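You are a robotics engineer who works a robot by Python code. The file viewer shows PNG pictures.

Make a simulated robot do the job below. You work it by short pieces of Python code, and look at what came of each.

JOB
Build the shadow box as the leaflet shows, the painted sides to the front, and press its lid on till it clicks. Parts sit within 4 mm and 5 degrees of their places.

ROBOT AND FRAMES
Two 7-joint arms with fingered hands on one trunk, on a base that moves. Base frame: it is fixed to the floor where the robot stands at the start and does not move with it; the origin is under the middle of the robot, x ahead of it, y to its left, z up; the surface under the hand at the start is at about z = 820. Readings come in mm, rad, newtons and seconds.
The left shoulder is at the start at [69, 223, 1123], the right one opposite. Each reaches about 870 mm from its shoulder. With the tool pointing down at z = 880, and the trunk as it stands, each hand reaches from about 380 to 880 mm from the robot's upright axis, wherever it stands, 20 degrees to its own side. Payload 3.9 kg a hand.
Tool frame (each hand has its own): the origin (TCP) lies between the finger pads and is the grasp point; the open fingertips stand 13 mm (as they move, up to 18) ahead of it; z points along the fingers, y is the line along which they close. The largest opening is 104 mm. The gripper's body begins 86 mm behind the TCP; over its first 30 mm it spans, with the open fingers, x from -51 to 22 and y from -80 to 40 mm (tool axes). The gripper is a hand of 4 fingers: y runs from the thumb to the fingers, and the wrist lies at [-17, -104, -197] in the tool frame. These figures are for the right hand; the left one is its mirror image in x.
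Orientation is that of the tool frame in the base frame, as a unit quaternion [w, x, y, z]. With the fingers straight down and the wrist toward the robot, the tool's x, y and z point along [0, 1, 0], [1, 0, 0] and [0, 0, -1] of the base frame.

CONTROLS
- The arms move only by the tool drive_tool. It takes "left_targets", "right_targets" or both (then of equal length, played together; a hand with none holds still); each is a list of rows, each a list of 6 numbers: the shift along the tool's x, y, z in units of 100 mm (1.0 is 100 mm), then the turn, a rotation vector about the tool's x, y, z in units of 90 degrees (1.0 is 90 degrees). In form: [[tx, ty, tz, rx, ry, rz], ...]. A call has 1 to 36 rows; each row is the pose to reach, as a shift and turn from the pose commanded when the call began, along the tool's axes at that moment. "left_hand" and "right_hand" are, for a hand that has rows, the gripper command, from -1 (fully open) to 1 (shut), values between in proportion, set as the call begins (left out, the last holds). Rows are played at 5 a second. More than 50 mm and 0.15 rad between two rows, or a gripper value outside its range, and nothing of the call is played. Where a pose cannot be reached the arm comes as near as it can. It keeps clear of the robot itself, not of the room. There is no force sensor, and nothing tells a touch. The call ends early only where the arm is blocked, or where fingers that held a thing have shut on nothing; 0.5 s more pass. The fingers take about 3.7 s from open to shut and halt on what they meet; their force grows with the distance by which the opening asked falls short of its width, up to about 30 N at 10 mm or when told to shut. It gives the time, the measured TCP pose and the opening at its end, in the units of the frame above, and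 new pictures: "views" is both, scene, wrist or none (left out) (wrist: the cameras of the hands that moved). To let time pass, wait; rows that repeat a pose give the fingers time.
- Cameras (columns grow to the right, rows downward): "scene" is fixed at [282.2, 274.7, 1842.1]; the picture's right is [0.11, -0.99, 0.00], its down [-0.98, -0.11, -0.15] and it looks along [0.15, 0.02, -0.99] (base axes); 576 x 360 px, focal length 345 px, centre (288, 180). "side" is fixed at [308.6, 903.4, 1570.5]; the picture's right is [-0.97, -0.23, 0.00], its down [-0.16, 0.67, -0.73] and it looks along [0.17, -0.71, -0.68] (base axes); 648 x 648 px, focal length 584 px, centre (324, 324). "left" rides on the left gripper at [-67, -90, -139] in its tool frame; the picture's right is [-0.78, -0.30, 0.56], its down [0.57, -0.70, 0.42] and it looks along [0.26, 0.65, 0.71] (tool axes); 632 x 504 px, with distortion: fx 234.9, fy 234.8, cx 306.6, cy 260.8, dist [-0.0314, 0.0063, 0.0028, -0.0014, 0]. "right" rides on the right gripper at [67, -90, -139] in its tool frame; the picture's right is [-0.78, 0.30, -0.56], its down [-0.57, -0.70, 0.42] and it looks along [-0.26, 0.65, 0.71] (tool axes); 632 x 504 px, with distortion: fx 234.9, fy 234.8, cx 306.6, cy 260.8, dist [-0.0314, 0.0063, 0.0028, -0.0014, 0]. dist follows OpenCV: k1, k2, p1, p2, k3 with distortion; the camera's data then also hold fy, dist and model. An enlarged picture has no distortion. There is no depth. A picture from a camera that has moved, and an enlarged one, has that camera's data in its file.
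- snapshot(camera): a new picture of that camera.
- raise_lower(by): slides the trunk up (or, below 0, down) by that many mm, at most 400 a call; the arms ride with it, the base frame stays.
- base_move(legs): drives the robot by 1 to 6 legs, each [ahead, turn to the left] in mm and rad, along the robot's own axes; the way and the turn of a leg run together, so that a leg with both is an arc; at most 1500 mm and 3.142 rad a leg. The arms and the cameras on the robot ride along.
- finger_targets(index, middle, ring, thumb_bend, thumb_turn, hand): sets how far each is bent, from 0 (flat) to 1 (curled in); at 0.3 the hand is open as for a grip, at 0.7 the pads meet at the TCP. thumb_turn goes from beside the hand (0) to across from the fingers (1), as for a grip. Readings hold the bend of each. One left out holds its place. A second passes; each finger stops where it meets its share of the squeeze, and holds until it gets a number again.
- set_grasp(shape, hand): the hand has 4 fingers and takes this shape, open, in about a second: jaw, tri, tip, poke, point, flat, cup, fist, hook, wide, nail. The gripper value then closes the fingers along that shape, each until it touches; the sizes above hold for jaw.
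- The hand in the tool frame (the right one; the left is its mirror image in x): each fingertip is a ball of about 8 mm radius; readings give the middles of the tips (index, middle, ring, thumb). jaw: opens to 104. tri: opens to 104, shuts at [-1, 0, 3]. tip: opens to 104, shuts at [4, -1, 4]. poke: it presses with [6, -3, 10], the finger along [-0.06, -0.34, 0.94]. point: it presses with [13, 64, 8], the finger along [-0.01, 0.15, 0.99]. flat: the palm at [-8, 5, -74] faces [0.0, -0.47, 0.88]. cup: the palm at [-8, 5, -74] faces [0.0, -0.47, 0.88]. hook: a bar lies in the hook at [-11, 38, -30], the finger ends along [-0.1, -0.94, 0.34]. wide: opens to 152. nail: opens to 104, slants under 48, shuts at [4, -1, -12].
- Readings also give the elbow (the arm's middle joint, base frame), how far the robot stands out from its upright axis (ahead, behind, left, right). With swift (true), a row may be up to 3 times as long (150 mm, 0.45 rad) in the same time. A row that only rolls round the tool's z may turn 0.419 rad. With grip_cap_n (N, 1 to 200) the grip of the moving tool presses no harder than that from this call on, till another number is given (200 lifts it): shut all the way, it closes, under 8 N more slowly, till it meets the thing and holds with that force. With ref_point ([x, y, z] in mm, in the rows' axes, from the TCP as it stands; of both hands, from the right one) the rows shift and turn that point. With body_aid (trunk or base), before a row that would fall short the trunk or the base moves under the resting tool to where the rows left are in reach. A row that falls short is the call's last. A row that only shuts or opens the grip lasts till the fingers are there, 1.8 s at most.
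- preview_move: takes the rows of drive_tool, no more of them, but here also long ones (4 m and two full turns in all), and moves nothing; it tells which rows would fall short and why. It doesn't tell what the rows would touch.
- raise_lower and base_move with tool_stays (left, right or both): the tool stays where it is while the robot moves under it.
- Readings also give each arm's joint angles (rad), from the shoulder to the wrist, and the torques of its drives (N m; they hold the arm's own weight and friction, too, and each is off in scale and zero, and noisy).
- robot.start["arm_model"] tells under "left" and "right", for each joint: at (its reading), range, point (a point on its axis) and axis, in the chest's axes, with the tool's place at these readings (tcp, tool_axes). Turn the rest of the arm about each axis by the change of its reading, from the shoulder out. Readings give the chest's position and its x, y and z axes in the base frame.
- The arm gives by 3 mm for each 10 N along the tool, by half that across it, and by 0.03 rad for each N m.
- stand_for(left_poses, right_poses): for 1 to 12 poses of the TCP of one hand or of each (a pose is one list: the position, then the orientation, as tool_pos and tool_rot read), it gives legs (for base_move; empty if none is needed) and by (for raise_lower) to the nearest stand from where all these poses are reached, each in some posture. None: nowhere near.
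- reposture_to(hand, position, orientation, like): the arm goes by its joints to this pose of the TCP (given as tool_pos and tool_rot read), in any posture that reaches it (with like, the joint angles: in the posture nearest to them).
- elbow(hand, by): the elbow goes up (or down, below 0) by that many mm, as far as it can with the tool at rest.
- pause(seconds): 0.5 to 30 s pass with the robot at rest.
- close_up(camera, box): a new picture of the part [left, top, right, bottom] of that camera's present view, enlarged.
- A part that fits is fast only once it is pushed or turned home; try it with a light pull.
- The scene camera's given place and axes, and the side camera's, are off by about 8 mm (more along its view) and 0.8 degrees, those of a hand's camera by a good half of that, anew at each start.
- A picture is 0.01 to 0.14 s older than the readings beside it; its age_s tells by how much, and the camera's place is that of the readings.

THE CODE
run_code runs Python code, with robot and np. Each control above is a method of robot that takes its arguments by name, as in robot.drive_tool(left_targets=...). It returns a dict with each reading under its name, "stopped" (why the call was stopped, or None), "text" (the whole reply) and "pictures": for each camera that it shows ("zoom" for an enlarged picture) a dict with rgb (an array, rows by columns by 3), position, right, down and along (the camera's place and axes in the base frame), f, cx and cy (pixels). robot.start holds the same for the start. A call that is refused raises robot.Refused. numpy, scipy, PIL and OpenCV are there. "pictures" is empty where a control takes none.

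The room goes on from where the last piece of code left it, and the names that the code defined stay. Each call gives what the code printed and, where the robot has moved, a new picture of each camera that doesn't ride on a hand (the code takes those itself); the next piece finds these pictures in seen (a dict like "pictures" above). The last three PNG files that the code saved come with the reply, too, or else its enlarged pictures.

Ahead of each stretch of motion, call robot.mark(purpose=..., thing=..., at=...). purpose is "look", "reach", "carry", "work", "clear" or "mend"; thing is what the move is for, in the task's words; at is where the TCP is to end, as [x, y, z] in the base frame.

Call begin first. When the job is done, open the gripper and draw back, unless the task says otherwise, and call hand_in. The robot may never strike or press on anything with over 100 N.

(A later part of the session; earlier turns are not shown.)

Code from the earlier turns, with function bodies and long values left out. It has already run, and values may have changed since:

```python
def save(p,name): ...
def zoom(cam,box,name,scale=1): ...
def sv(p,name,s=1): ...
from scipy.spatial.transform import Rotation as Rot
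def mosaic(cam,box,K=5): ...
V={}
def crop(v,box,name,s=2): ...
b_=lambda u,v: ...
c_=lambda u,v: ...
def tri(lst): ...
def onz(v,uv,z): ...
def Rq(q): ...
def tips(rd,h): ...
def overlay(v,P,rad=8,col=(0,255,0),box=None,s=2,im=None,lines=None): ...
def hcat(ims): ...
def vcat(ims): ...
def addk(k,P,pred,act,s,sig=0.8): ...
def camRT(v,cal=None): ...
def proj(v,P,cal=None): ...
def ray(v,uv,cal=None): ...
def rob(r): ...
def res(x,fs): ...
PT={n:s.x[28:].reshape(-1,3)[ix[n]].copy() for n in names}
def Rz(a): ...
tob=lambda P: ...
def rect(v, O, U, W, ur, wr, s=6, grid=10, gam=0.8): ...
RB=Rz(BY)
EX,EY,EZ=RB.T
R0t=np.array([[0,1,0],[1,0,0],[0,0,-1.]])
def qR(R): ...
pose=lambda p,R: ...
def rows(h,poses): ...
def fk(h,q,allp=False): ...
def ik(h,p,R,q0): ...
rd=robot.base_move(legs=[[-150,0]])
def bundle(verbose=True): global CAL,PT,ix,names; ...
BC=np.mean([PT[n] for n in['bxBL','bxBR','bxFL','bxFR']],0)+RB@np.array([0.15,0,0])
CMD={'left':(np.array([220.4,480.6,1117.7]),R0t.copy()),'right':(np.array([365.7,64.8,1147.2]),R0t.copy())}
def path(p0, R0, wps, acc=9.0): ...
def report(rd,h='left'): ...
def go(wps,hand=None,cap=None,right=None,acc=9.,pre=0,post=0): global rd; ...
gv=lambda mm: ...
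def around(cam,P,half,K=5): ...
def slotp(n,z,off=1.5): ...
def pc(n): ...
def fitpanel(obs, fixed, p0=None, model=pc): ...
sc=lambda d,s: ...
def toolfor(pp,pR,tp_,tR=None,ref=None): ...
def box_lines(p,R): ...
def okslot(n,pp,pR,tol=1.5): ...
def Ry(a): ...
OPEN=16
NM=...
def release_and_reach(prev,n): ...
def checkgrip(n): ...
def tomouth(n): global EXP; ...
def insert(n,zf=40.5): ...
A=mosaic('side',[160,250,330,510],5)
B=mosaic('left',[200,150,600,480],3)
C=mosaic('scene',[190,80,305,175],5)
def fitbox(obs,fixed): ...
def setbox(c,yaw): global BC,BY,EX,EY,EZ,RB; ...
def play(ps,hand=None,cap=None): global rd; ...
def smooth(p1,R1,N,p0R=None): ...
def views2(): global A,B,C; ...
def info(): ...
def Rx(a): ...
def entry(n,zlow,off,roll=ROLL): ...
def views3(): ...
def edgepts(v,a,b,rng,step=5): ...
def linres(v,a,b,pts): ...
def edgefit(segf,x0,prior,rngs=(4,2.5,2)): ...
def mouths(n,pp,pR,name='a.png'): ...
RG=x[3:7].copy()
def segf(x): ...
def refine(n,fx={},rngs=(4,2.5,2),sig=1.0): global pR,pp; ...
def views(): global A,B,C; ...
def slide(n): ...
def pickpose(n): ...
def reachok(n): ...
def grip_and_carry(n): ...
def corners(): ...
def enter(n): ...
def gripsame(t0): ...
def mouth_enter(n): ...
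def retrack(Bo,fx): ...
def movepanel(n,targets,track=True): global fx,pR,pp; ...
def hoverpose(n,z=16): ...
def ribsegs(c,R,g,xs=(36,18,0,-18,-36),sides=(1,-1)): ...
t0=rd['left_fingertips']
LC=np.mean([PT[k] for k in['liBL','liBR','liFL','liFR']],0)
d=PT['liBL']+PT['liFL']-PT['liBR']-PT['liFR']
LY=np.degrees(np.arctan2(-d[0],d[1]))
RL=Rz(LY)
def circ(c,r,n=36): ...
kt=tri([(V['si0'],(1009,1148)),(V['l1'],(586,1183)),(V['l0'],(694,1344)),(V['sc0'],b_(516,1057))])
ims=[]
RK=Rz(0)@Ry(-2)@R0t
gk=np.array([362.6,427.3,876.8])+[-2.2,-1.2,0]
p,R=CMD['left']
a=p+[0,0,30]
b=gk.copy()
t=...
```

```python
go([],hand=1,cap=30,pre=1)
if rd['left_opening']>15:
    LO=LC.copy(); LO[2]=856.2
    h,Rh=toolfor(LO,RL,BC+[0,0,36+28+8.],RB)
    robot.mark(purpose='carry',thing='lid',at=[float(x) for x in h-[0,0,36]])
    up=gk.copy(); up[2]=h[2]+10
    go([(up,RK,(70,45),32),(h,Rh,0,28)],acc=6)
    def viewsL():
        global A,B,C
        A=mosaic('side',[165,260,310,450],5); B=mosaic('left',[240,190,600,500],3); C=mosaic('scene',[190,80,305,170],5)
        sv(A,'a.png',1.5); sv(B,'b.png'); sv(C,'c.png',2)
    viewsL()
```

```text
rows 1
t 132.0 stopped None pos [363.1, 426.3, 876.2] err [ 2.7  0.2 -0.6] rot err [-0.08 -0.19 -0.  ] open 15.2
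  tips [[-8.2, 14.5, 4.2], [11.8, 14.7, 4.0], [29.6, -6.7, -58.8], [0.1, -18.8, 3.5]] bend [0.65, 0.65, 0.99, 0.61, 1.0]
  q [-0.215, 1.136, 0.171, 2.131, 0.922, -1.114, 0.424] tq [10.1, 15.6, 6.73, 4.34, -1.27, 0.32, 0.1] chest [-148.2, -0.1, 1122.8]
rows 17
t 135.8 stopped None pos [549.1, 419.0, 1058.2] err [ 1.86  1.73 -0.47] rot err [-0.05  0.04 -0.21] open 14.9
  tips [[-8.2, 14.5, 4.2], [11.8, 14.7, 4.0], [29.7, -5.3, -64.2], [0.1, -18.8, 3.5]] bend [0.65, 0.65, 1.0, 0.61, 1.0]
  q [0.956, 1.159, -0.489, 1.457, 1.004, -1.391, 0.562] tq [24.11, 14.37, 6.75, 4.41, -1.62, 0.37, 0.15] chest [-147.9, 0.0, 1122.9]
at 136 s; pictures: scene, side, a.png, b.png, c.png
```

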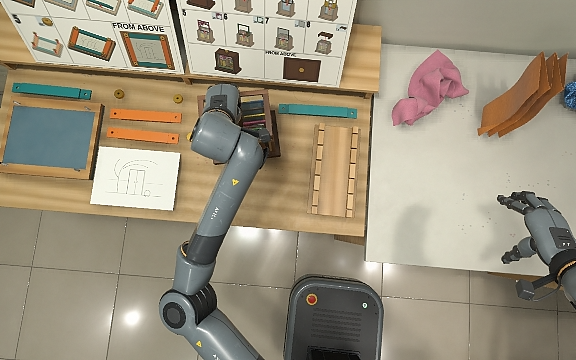

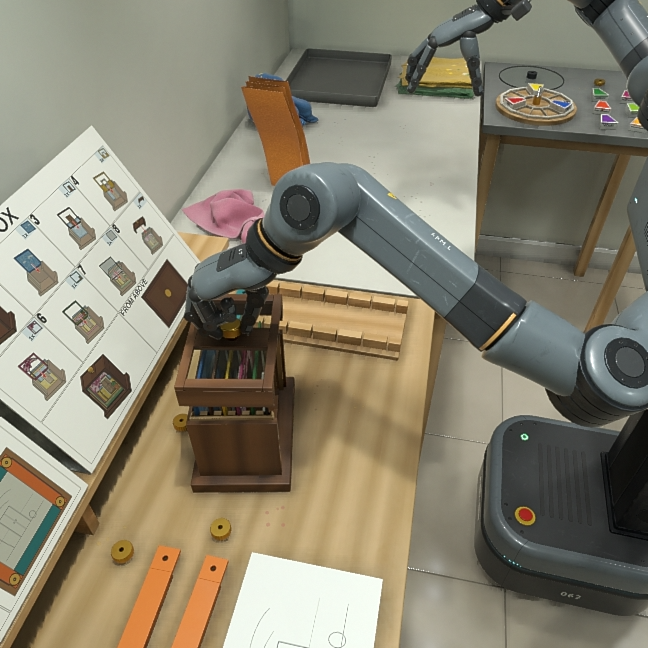

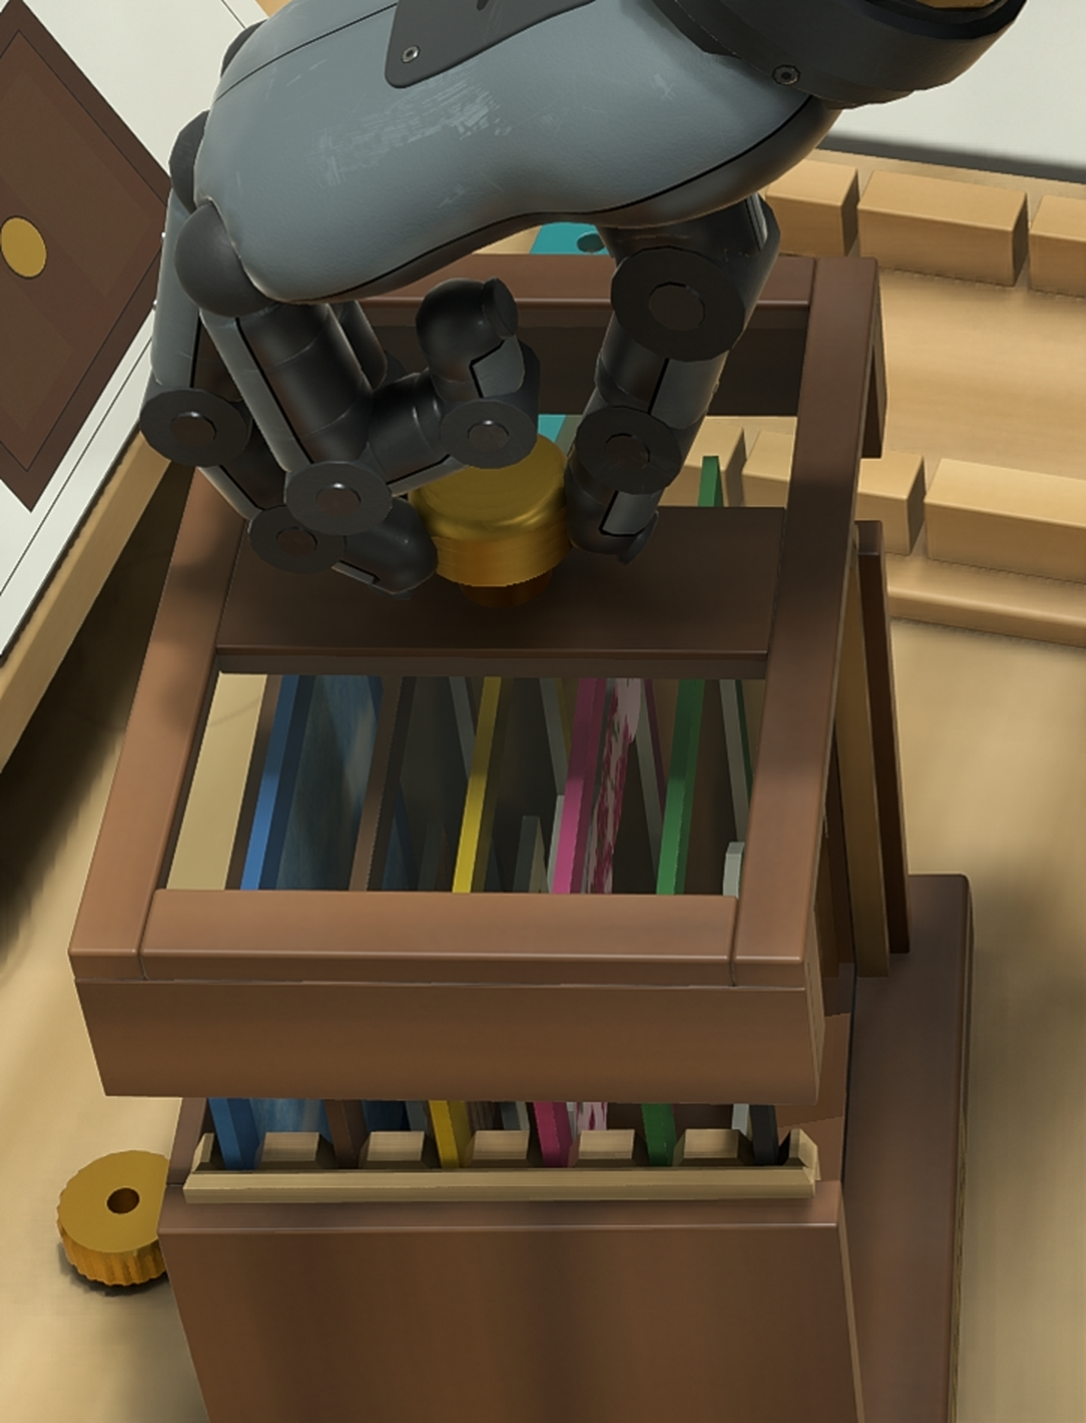

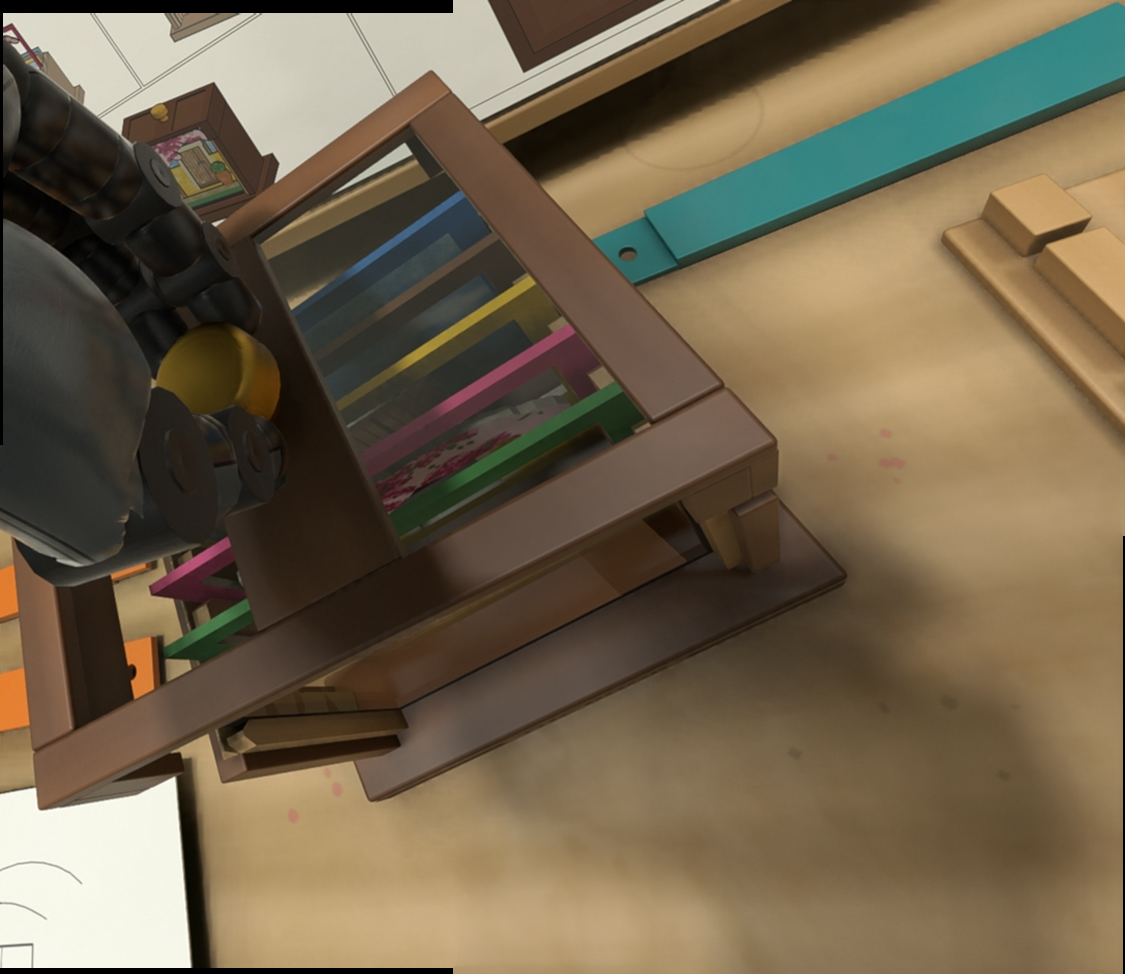

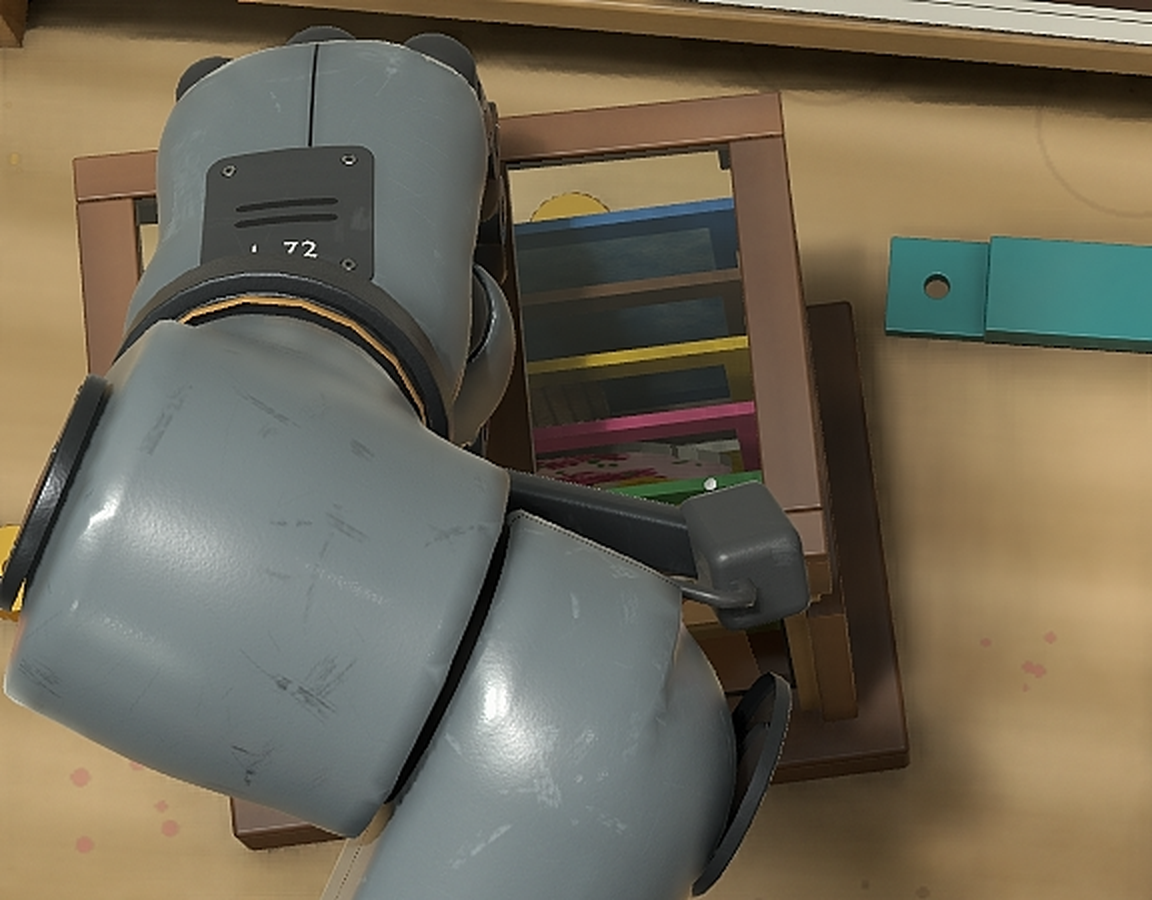

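```python
def lc(n): return np.array([(-1 if n[1]=='F' else 1)*57.95,(1 if n[2]=='L' else -1)*85.7,-0.4 if n[0]=='T' else -36.0])
fx=dict(tealL=(628,254),lfBL=(524,72),baFR=(846,576),st1=(949,702),st3=(293,816),baFL=(370,800))
pp,pR=fitpanel([(A,sc(dict(TBL=(68,951),TFL=(805,960),BBL=(105,1095),BFL=(817,1103),TFR=(878,258),BFR=(882,457)),1.5)),(B,dict(TBR=(432,70),TFR=(777,441),TFL=(39,809))),(C,sc(dict(TBL=(73,157),TBR=(779,91),TFR=(825,554)),2))],fx,p0=BC+[0,0,72],model=lc)
def lid_lines(p,R):
    c=lambda n:p+R@lc(n)
    return [(c(a),c(b)) for a,b in[('TBL','TFL'),('TFL','TFR'),('TFR','TBR'),('TBR','TBL'),('TBL','BBL'),('BBL','BFL'),('BFL','TFL'),('TFR','BFR')]]
def refineL(fx,rngs=(4,2.5,2)):
    global pp,pR
    def segf(x):
        B['adj']=x[6:12].copy(); R=pR@Rot.from_rotvec(x[3:6]).as_matrix(); c=lambda k:pp+x[:3]+R@lc(k)
        S=[(A,c(a),c(b)) for a,b in[('TBL','TBR'),('TBL','BBL'),('BBL','BFL'),('TFR','TBR'),('TFL','TFR'),('TBL','TFL'),('TFL','BFL')]]
        S+=[(B,c(a),c(b)) for a,b in[('TBR','TFR'),('TBR','TBL'),('TFL','TBL')]]
        S+=[(C,c(a),c(b)) for a,b in[('TBR','TBL'),('TFL','TBL'),('TBR','TFR')]]
        return S
    def prior(x):
        B['adj']=x[6:12].copy()
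        return np.concatenate([x[6:12]/np.array([1,1,1,.003,.003,.003])]+[(proj(B,PT[k])-uv)/1.5 for k,uv in fx.items()])
    x,st=edgefit(segf,np.r_[np.zeros(6),B['adj']],prior,rngs)
    pp,pR=pp+x[:3],pR@Rot.from_rotvec(x[3:6]).as_matrix()
    print('medians',np.array([s[1] for s in st]))
    print('LID euler zyx',Rot.from_matrix(RB.T@pR).as_euler('ZYX',degrees=True),'bottom centre',tob(pp+pR@[0,0,-36]),{k:tob(pp+pR@lc(k)) for k in('BFL','BFR','BBL','BBR')})
    sv(hcat([overlay(A,[],box=(0,100,725,950),s=1,lines=lid_lines(pp,pR)+ribsegs(BC,RB,RG,sides=(1,))),overlay(B,[],box=(0,30,900,880),s=1,lines=lid_lines(pp,pR))]),'a.png')
refineL(fx)
```

```text
res [  1.86  -0.51  -1.04   0.51   1.57  -0.69  -1.15   0.85  -1.47   3.18   1.19 -34.73   0.     0.92  -0.15  -0.14  -0.27   0.65  -0.12  -0.67   0.49
  -0.51   1.96  -1.55   0.01  -0.57   0.8    0.76   1.98  -1.05  -0.07  -0.05 -15.19 -54.99  -0.19   0.29] adj [-2.62  0.64  0.69] [ 0.04 -0.09 -0.07]
rot in box frame [ 1.05 -0.51 -1.21] origin [-0.66  0.96 71.6 ]
origin in tool [ 2.23  0.87 21.04] rot vs tool [1.06 1.5  0.04]
medians [-0.98  0.2   0.69  0.03  0.43 -0.41 -1.24 -0.02  0.02  0.04 -0.52 -0.04  0.04]
LID euler zyx [-1.62 -0.56  0.58] bottom centre [-0.4   1.82 36.31] {'BFL': array([-55.91,  89.12,  36.61]), 'BFR': array([-60.74, -82.21,  34.87]), 'BBL': array([59.94, 85.84, 37.75]), 'BBR': array([ 55.11, -85.48,  36.01])}
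at 136 s; pictures: a.png
```

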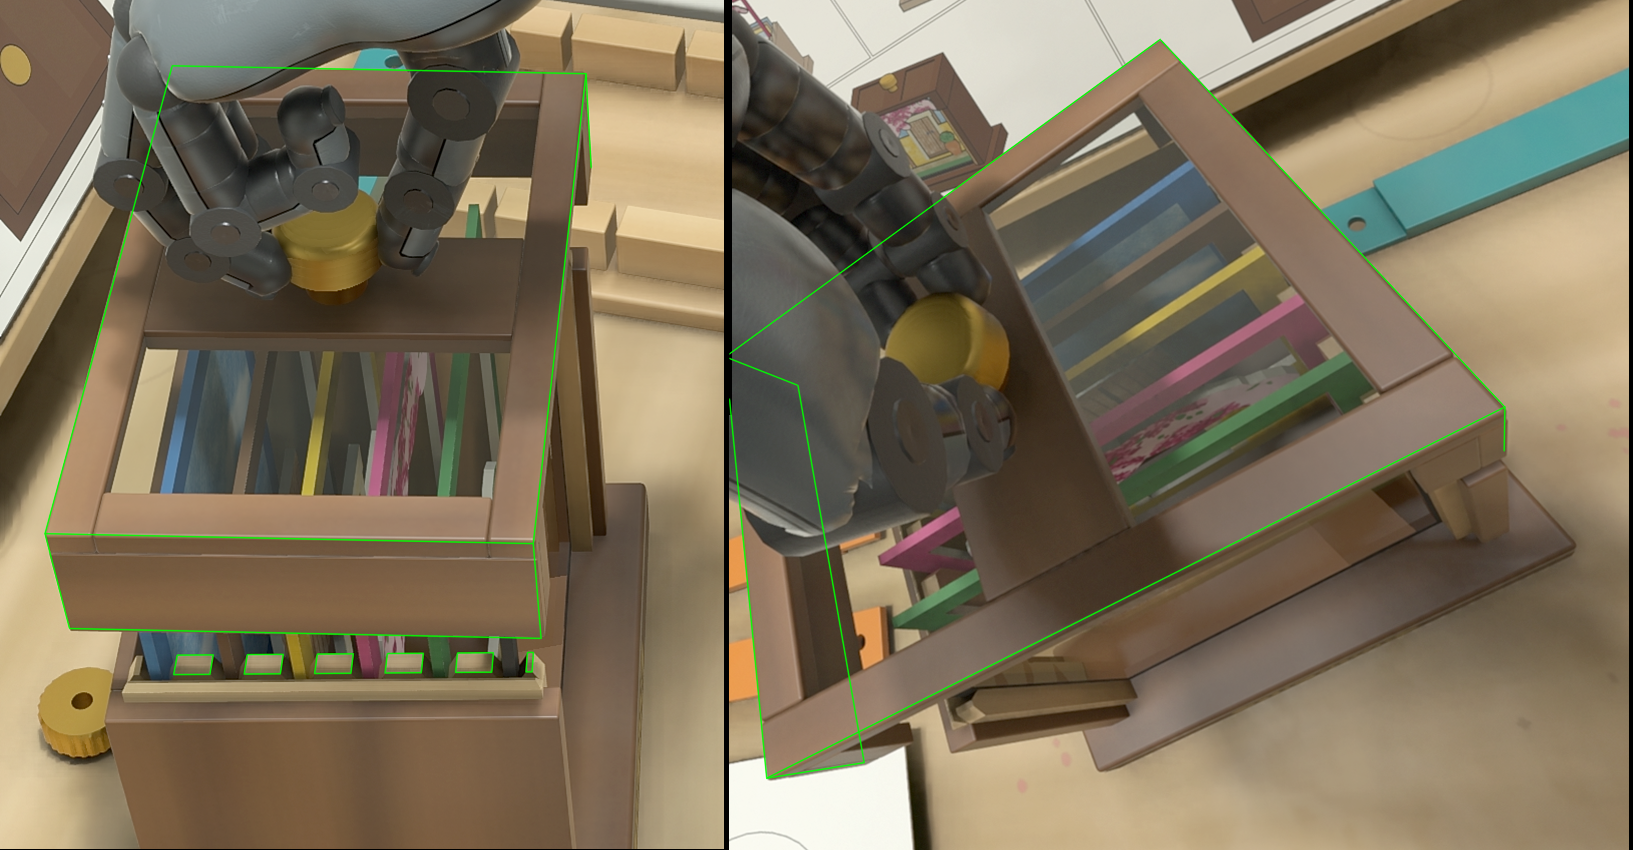

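```python
del fx['st3']
def movelid(targets,track=True):
    global pp,pR,fx
    p0,Rc=CMD['left']; Rcam,pcam=camRT(B); Bo=B
    play([toolfor(pp,pR,o,R) for o,R in targets]); p1,R1=CMD['left']; D=R1@Rc.T
    pp,pR=targets[-1]
    viewsL(); Rn,pn=camRT(B)
    B['adj']=np.r_[p1+D@(pcam-p0)-pn,Rot.from_matrix(D@Rcam@Rn.T).as_rotvec()]
    if track: fx=retrack(Bo,fx); print(list(fx)); refineL(fx,(6,4,2.5,2))
movelid(smooth(BC+RB@[-0.2,0,36+8.5],RB,5,(pp,pR)))
```

```text
t 137.7 stopped None pos [549.6, 415.7, 1030.5] err [ 1.24 -0.51 -0.4 ] rot err [ 0.23  0.06 -0.2 ] open 14.9
  tips [[-8.2, 14.5, 4.2], [11.8, 14.7, 4.0], [29.7, -5.3, -64.2], [0.1, -18.8, 3.5]] bend [0.65, 0.65, 1.0, 0.61, 1.0]
  q [0.908, 1.147, -0.494, 1.473, 0.976, -1.363, 0.606] tq [25.04, 15.12, 6.59, 3.82, -1.58, 0.29, 0.16] chest [-147.8, 0.0, 1122.9]
['tealL', 'baFR', 'st1', 'baFL']
medians [-0.33 -0.07  0.45  0.51  0.85 -0.11 -1.48  0.    0.01  0.01 -0.38  0.05 -0.23]
LID euler zyx [0.12 0.36 0.67] bottom centre [ 0.19 -0.49  8.4 ] {'BFL': array([-57.93,  85.08,   9.77]), 'BFR': array([-57.58, -86.31,   7.76]), 'BBL': array([57.96, 85.33,  9.04]), 'BBR': array([ 58.32, -86.06,   7.02])}
at 138 s; pictures: scene, side, b.png, c.png, a.png
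```

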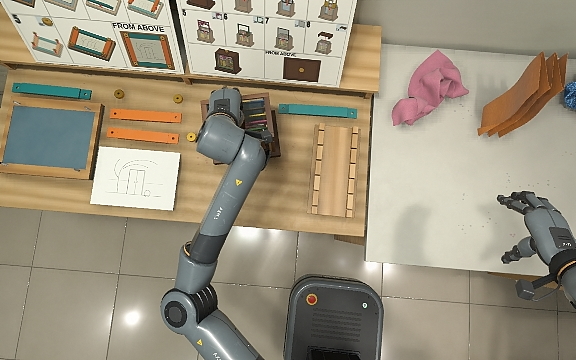

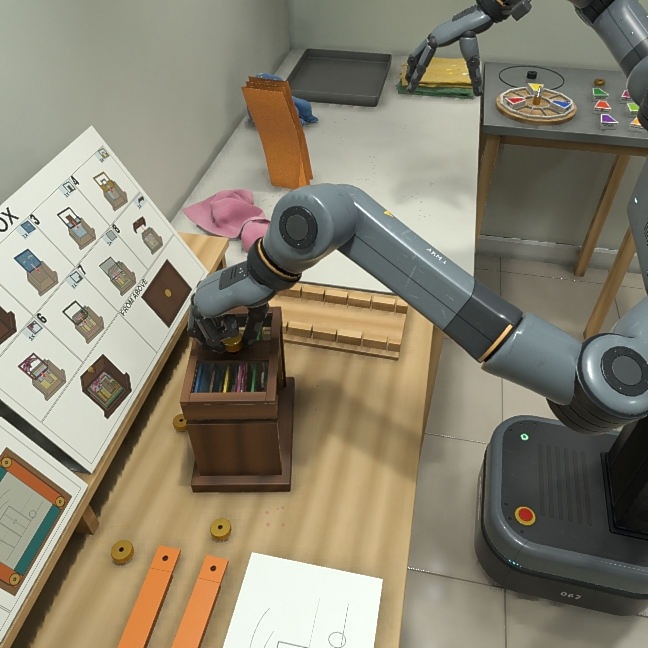

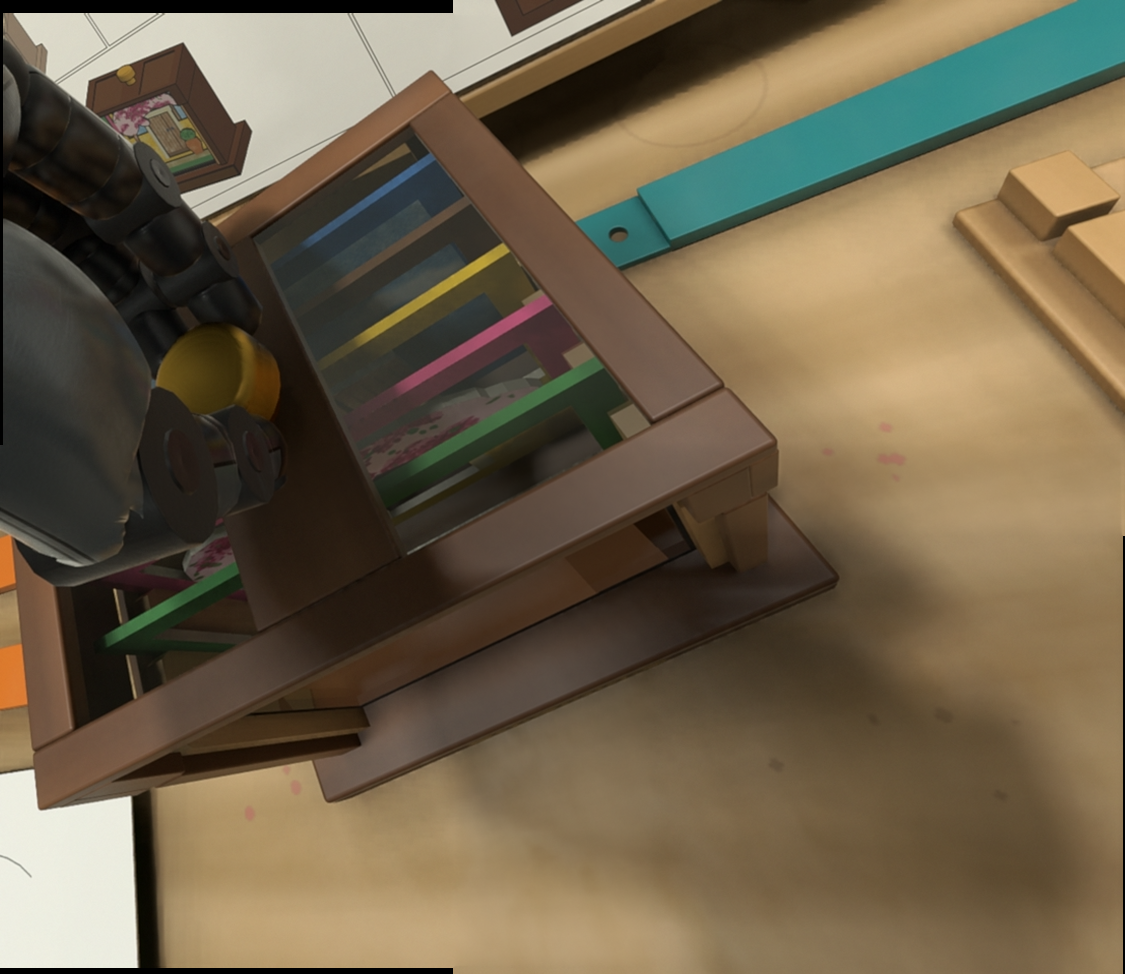

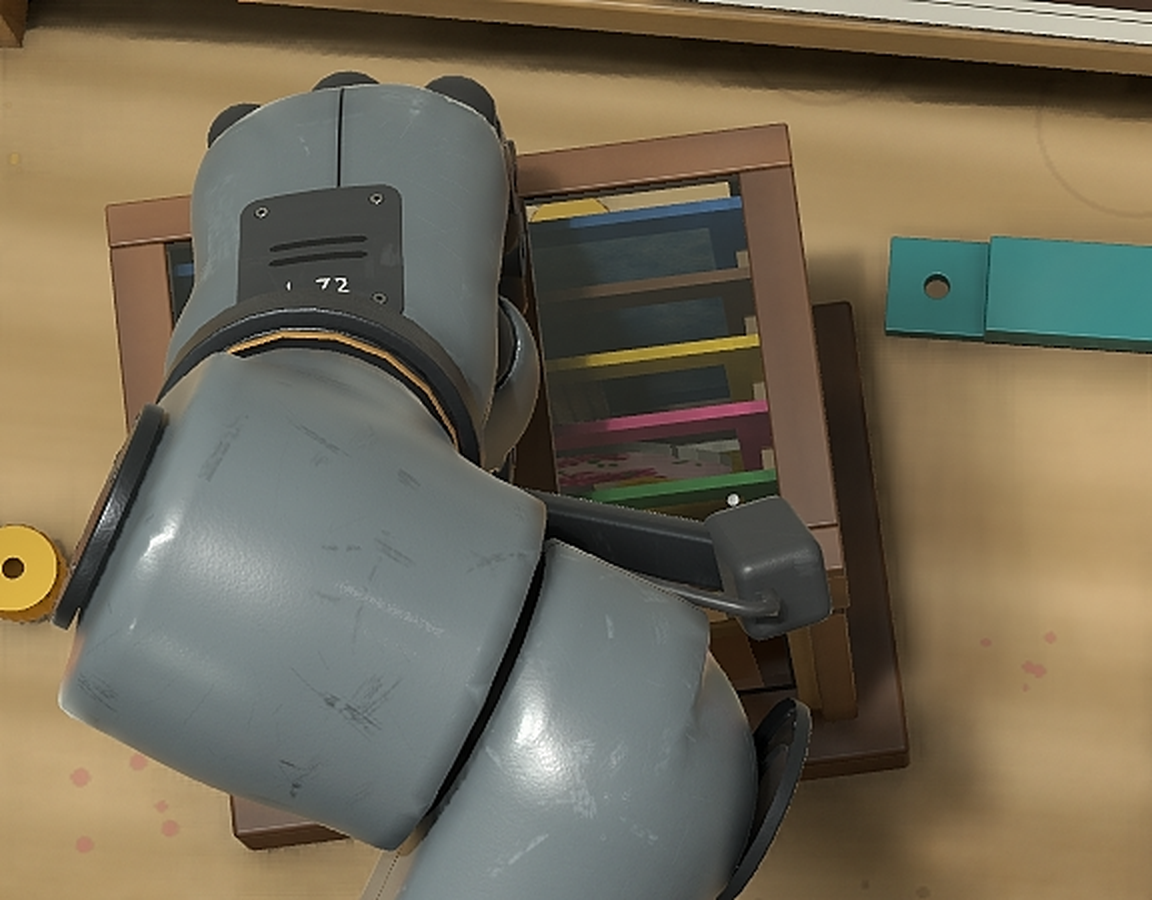

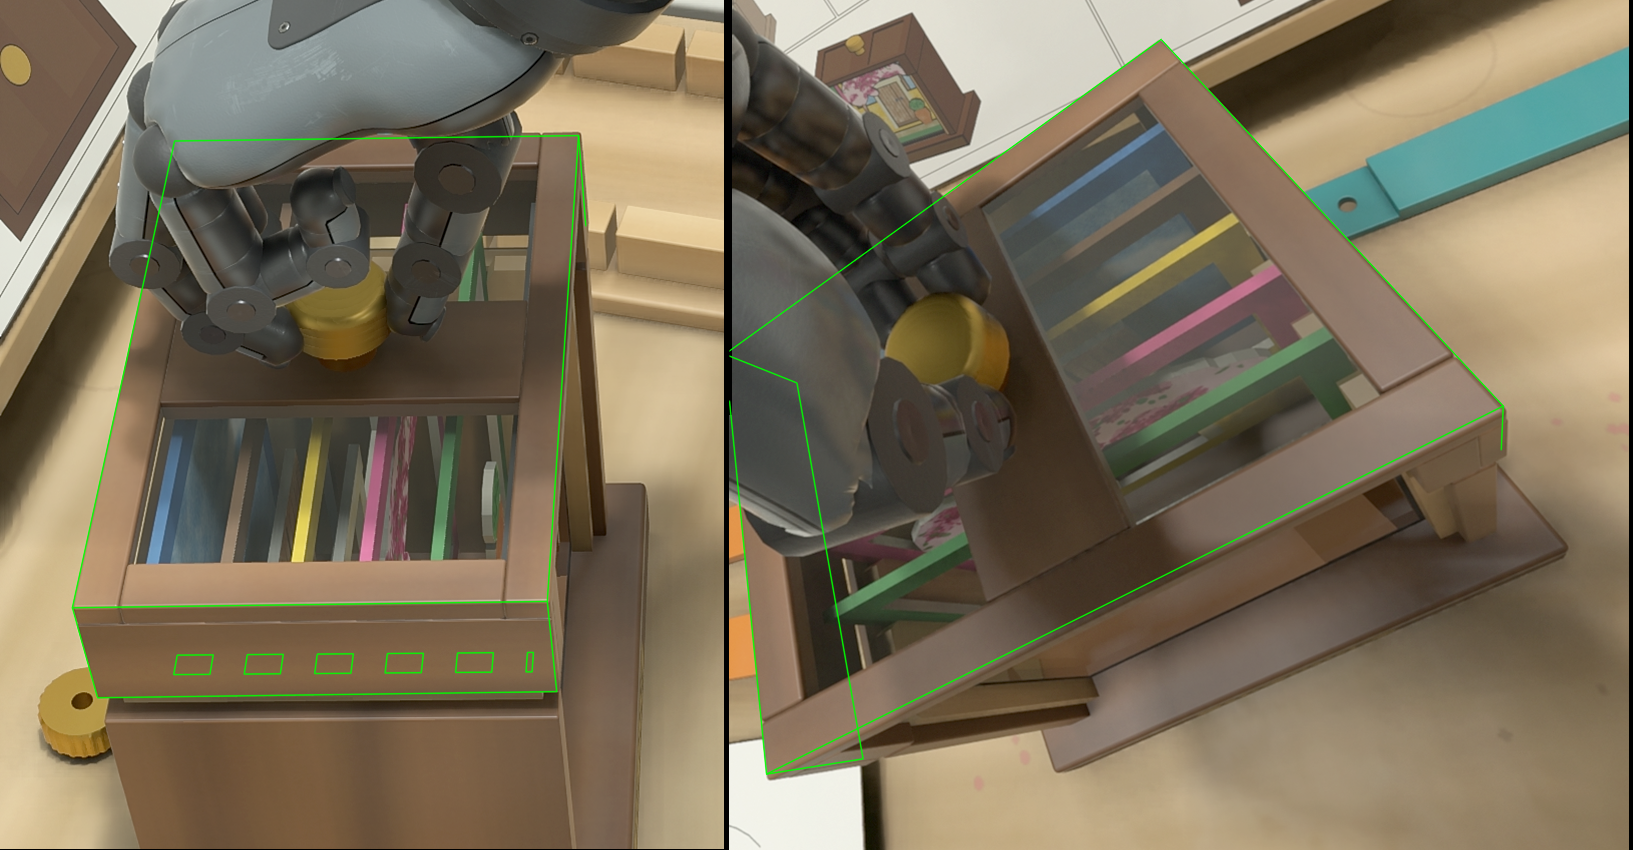

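```python
movelid(smooth(BC+RB@[0,-0.1,36+0.0],RB@Rx(0.3)@Ry(0.15),4,(pp,pR)))
```

```text
t 138.7 stopped None pos [549.6, 417.6, 1023.1] err [1.95 0.59 0.59] rot err [-0.    0.21 -0.25] open 14.9
  tips [[-8.2, 14.5, 4.2], [11.8, 14.7, 4.0], [29.7, -5.3, -64.2], [0.9, -18.9, 2.3]] bend [0.65, 0.65, 1.0, 0.61, 1.0]
  q [0.885, 1.148, -0.487, 1.48, 0.976, -1.347, 0.609] tq [22.6, 14.37, 6.51, 3.85, -1.19, 0.21, 0.13] chest [-147.8, 0.1, 1122.9]
['tealL', 'baFR', 'st1', 'baFL']
medians [-0.26 -0.62  0.23  0.77  0.5   0.01 -1.99  0.02  0.26 -0.   -0.23  0.35  0.02]
LID euler zyx [ 0.53 -0.72  1.98] bottom centre [ 1.11  1.18 -0.91] {'BFL': array([-57.66,  86.29,   1.32]), 'BFR': array([-56.01, -85.  ,  -4.6 ]), 'BBL': array([58.23, 87.36,  2.77]), 'BBR': array([ 59.88, -83.93,  -3.14])}
at 139 s; pictures: scene, side, b.png, c.png, a.png
```

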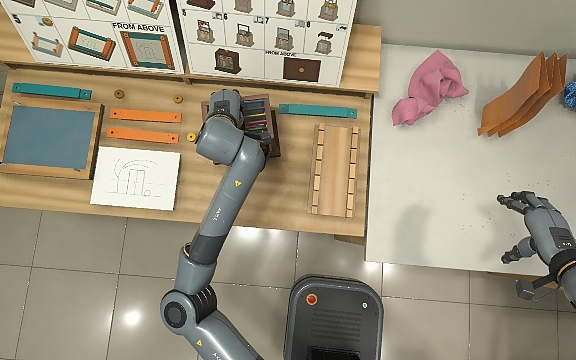

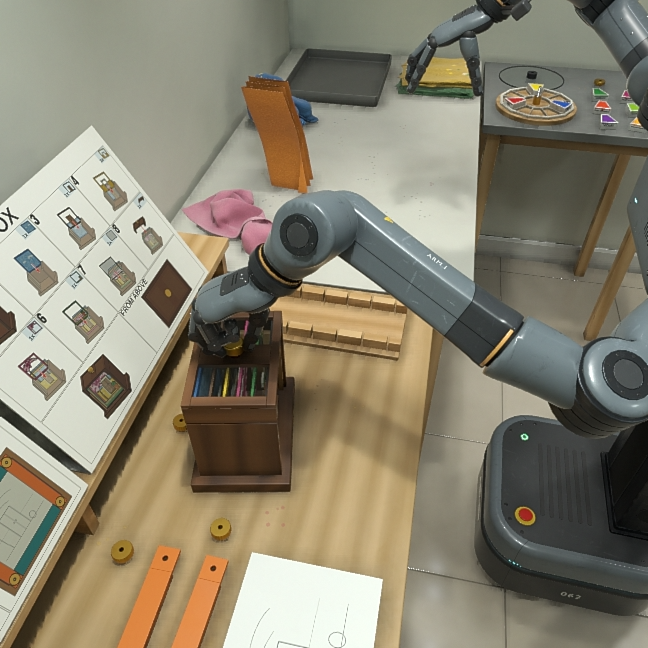

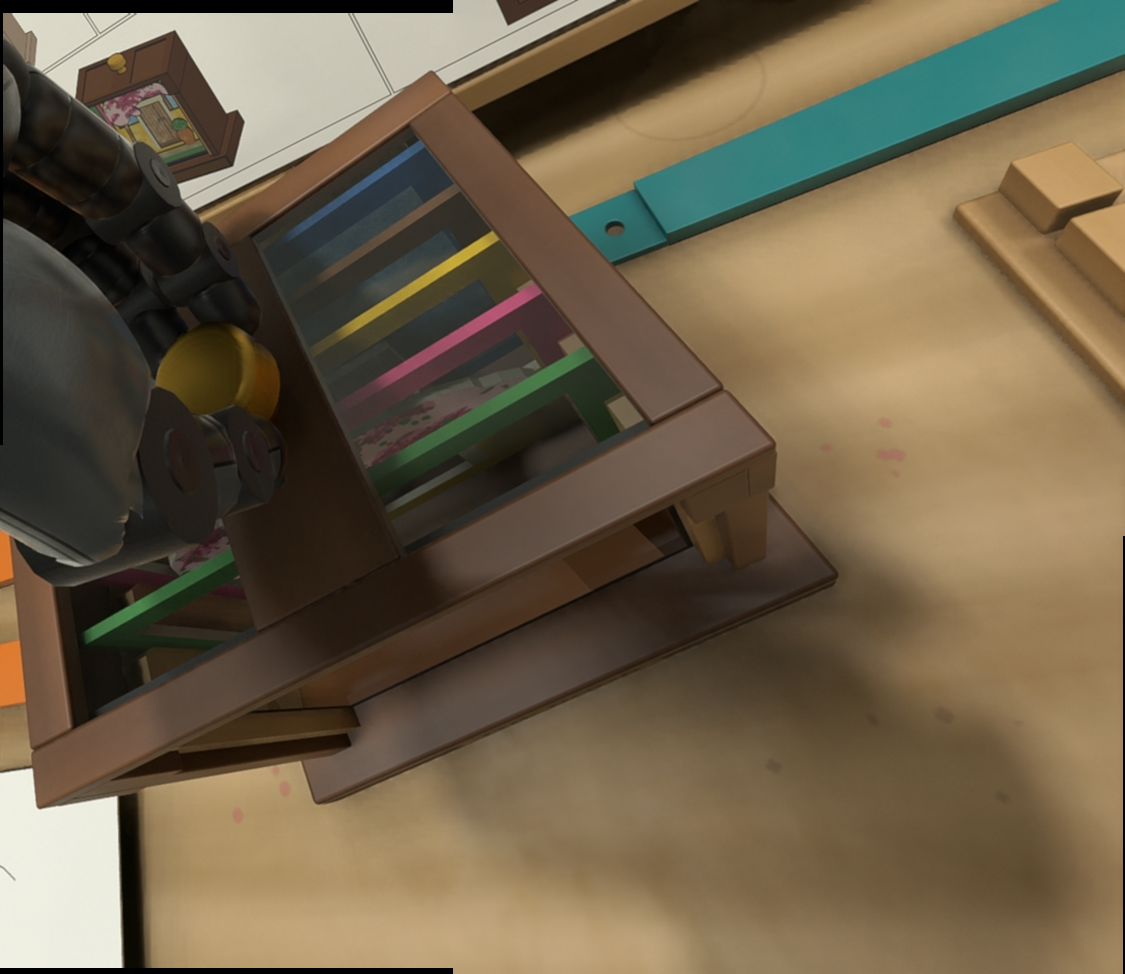

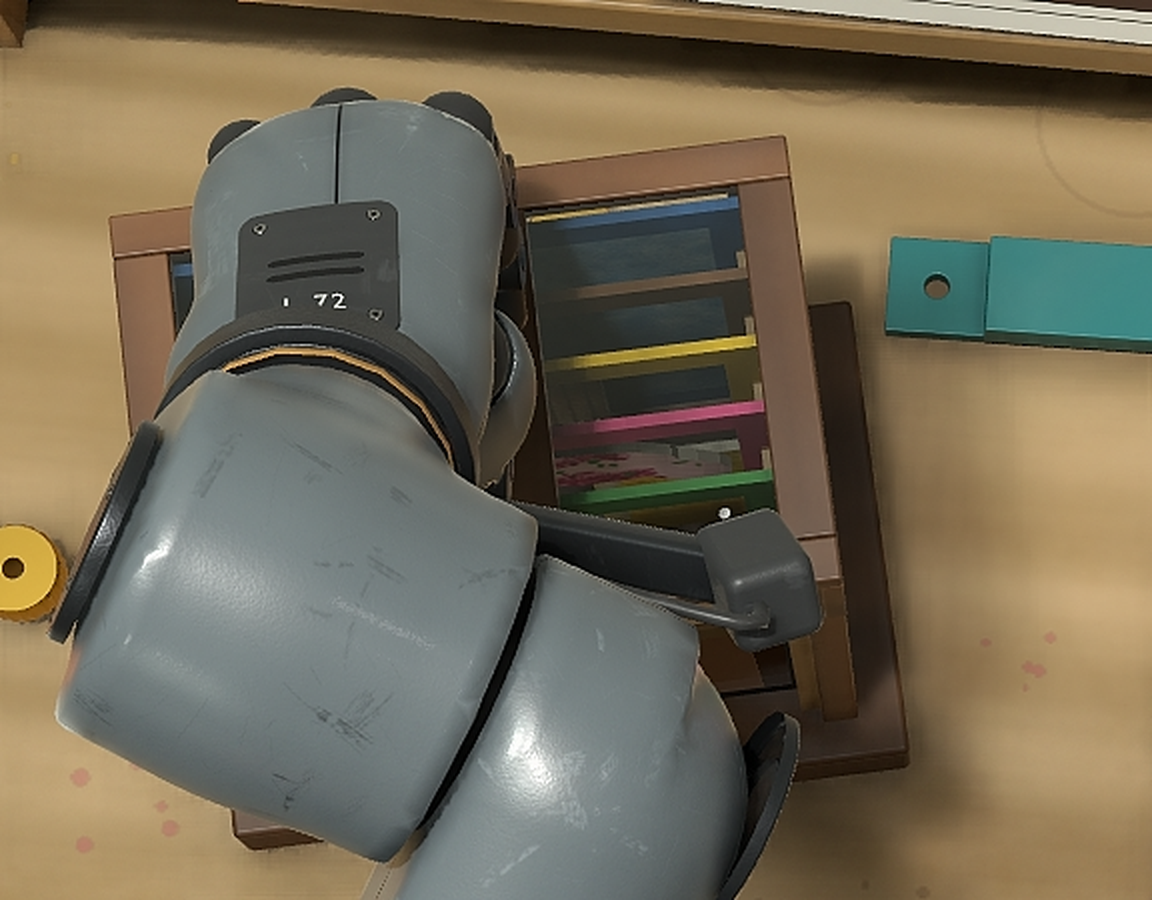

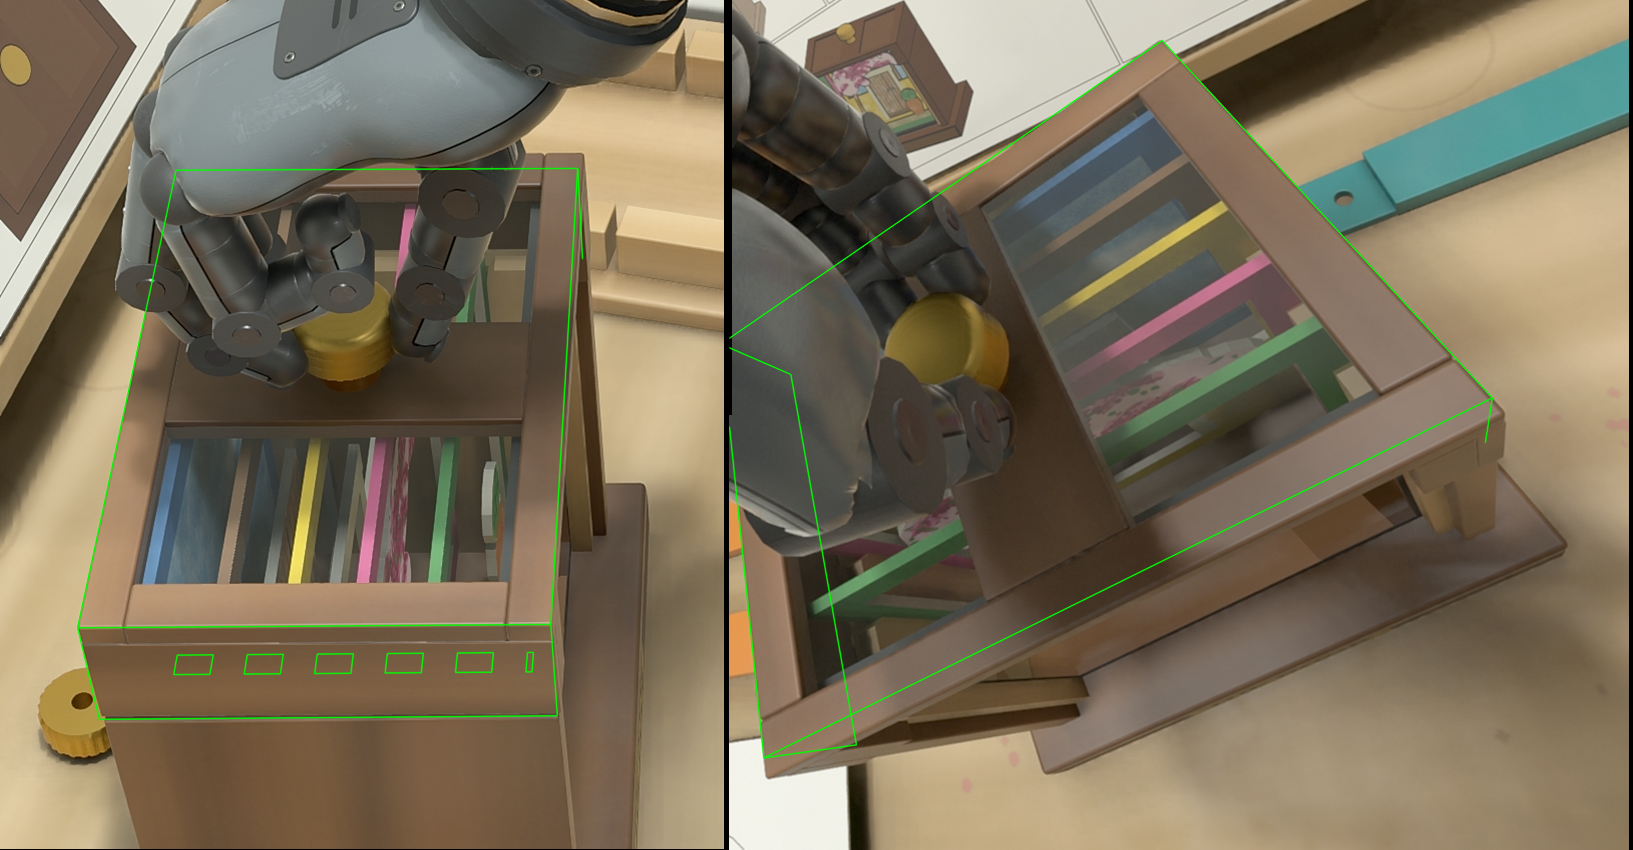

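```python
pp,pR=fitpanel([(A,dict(TBL=(79,727),TFL=(551,724),BBL=(102,817),BFL=(557,814),TFR=(584,253))),(B,dict(TBR=(432,70),TFR=(775,443),TFL=(38,807))),(C,sc(dict(TBL=(108,217),TBR=(785,135),TFR=(839,578)),2))],fx,p0=BC+[0,0,36],model=lc)
print({k:tob(pp+pR@lc(k)) for k in('BFL','BFR','BBL','BBR')})
SEAMS=[]
def seam():
    s=mosaic('side',[178,370,286,478],6); SEAMS.append(s)
    sv(vcat([rect(v,BC+EY*85.7,-EX,EZ,(-66,66),(-12,42),s=9) for v in SEAMS[-3:]]),'a.png')
seam()
z=mosaic('left',[430,300,535,384],6); sv(z,'b.png',1.6)
```

```text
res [-0.23  0.57 -0.06  1.58  0.54 -1.93  2.   -0.91 -0.55  0.64 -0.   -0.12 -0.05  0.42 -0.28 -0.27  0.1  -0.98 -0.03 -0.34  1.01 -0.52 -0.04  0.11
  2.48 -0.01 -0.41 -0.43 -0.32  0.36] adj [-2.01  0.37  1.1 ] [ 0.05  0.09 -0.09]
rot in box frame [ 0.   -0.19 -0.1 ] origin [-0.39 -0.04 37.92]
origin in tool [ 1.84  1.06 18.53] rot vs tool [ 0.95  1.46 -0.35]
{'BFL': array([-58.07,  85.76,   1.73]), 'BFR': array([-58.37, -85.64,   1.73]), 'BBL': array([57.83, 85.55,  2.12]), 'BBR': array([ 57.53, -85.85,   2.12])}
at 139 s; pictures: a.png, b.png
```

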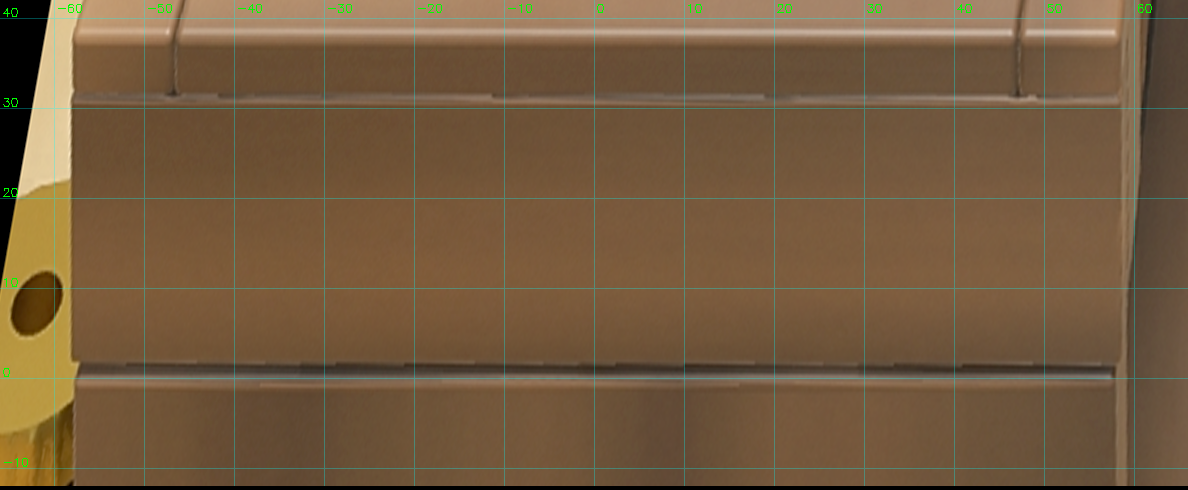

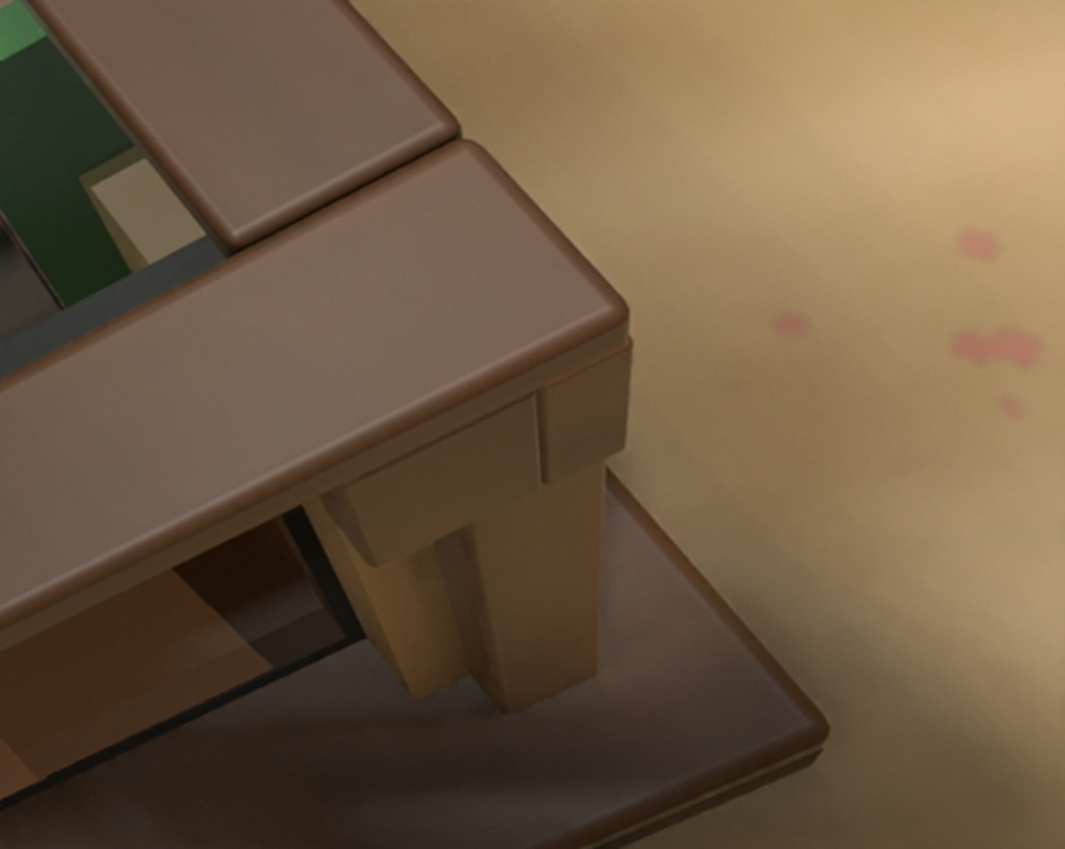

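```python
PL,RLd=CMD['left']
robot.mark(purpose='work',thing='lid (press on till it clicks)',at=[float(x) for x in PL-[0,0,2]])
play(smooth(PL-[0,0,7.],RLd,4))
seam(); z=mosaic('side',[185,290,293,398],6); sv(z,'b.png',1.4)
```

```text
t 139.7 stopped None pos [549.8, 416.9, 1021.9] err [ 2.15 -0.11  6.39] rot err [ 0.08 -0.44 -0.25] open 14.7
  tips [[-8.2, 14.5, 4.2], [11.8, 14.7, 4.0], [29.7, -5.3, -64.2], [0.9, -18.9, 2.3]] bend [0.65, 0.65, 1.0, 0.61, 1.0]
  q [0.874, 1.148, -0.485, 1.485, 0.967, -1.333, 0.614] tq [13.88, 10.05, 3.36, 2.88, 0.37, -0.6, 0.12] chest [-147.8, 0.3, 1123.6]
at 140 s; pictures: scene, side, a.png, b.png
```

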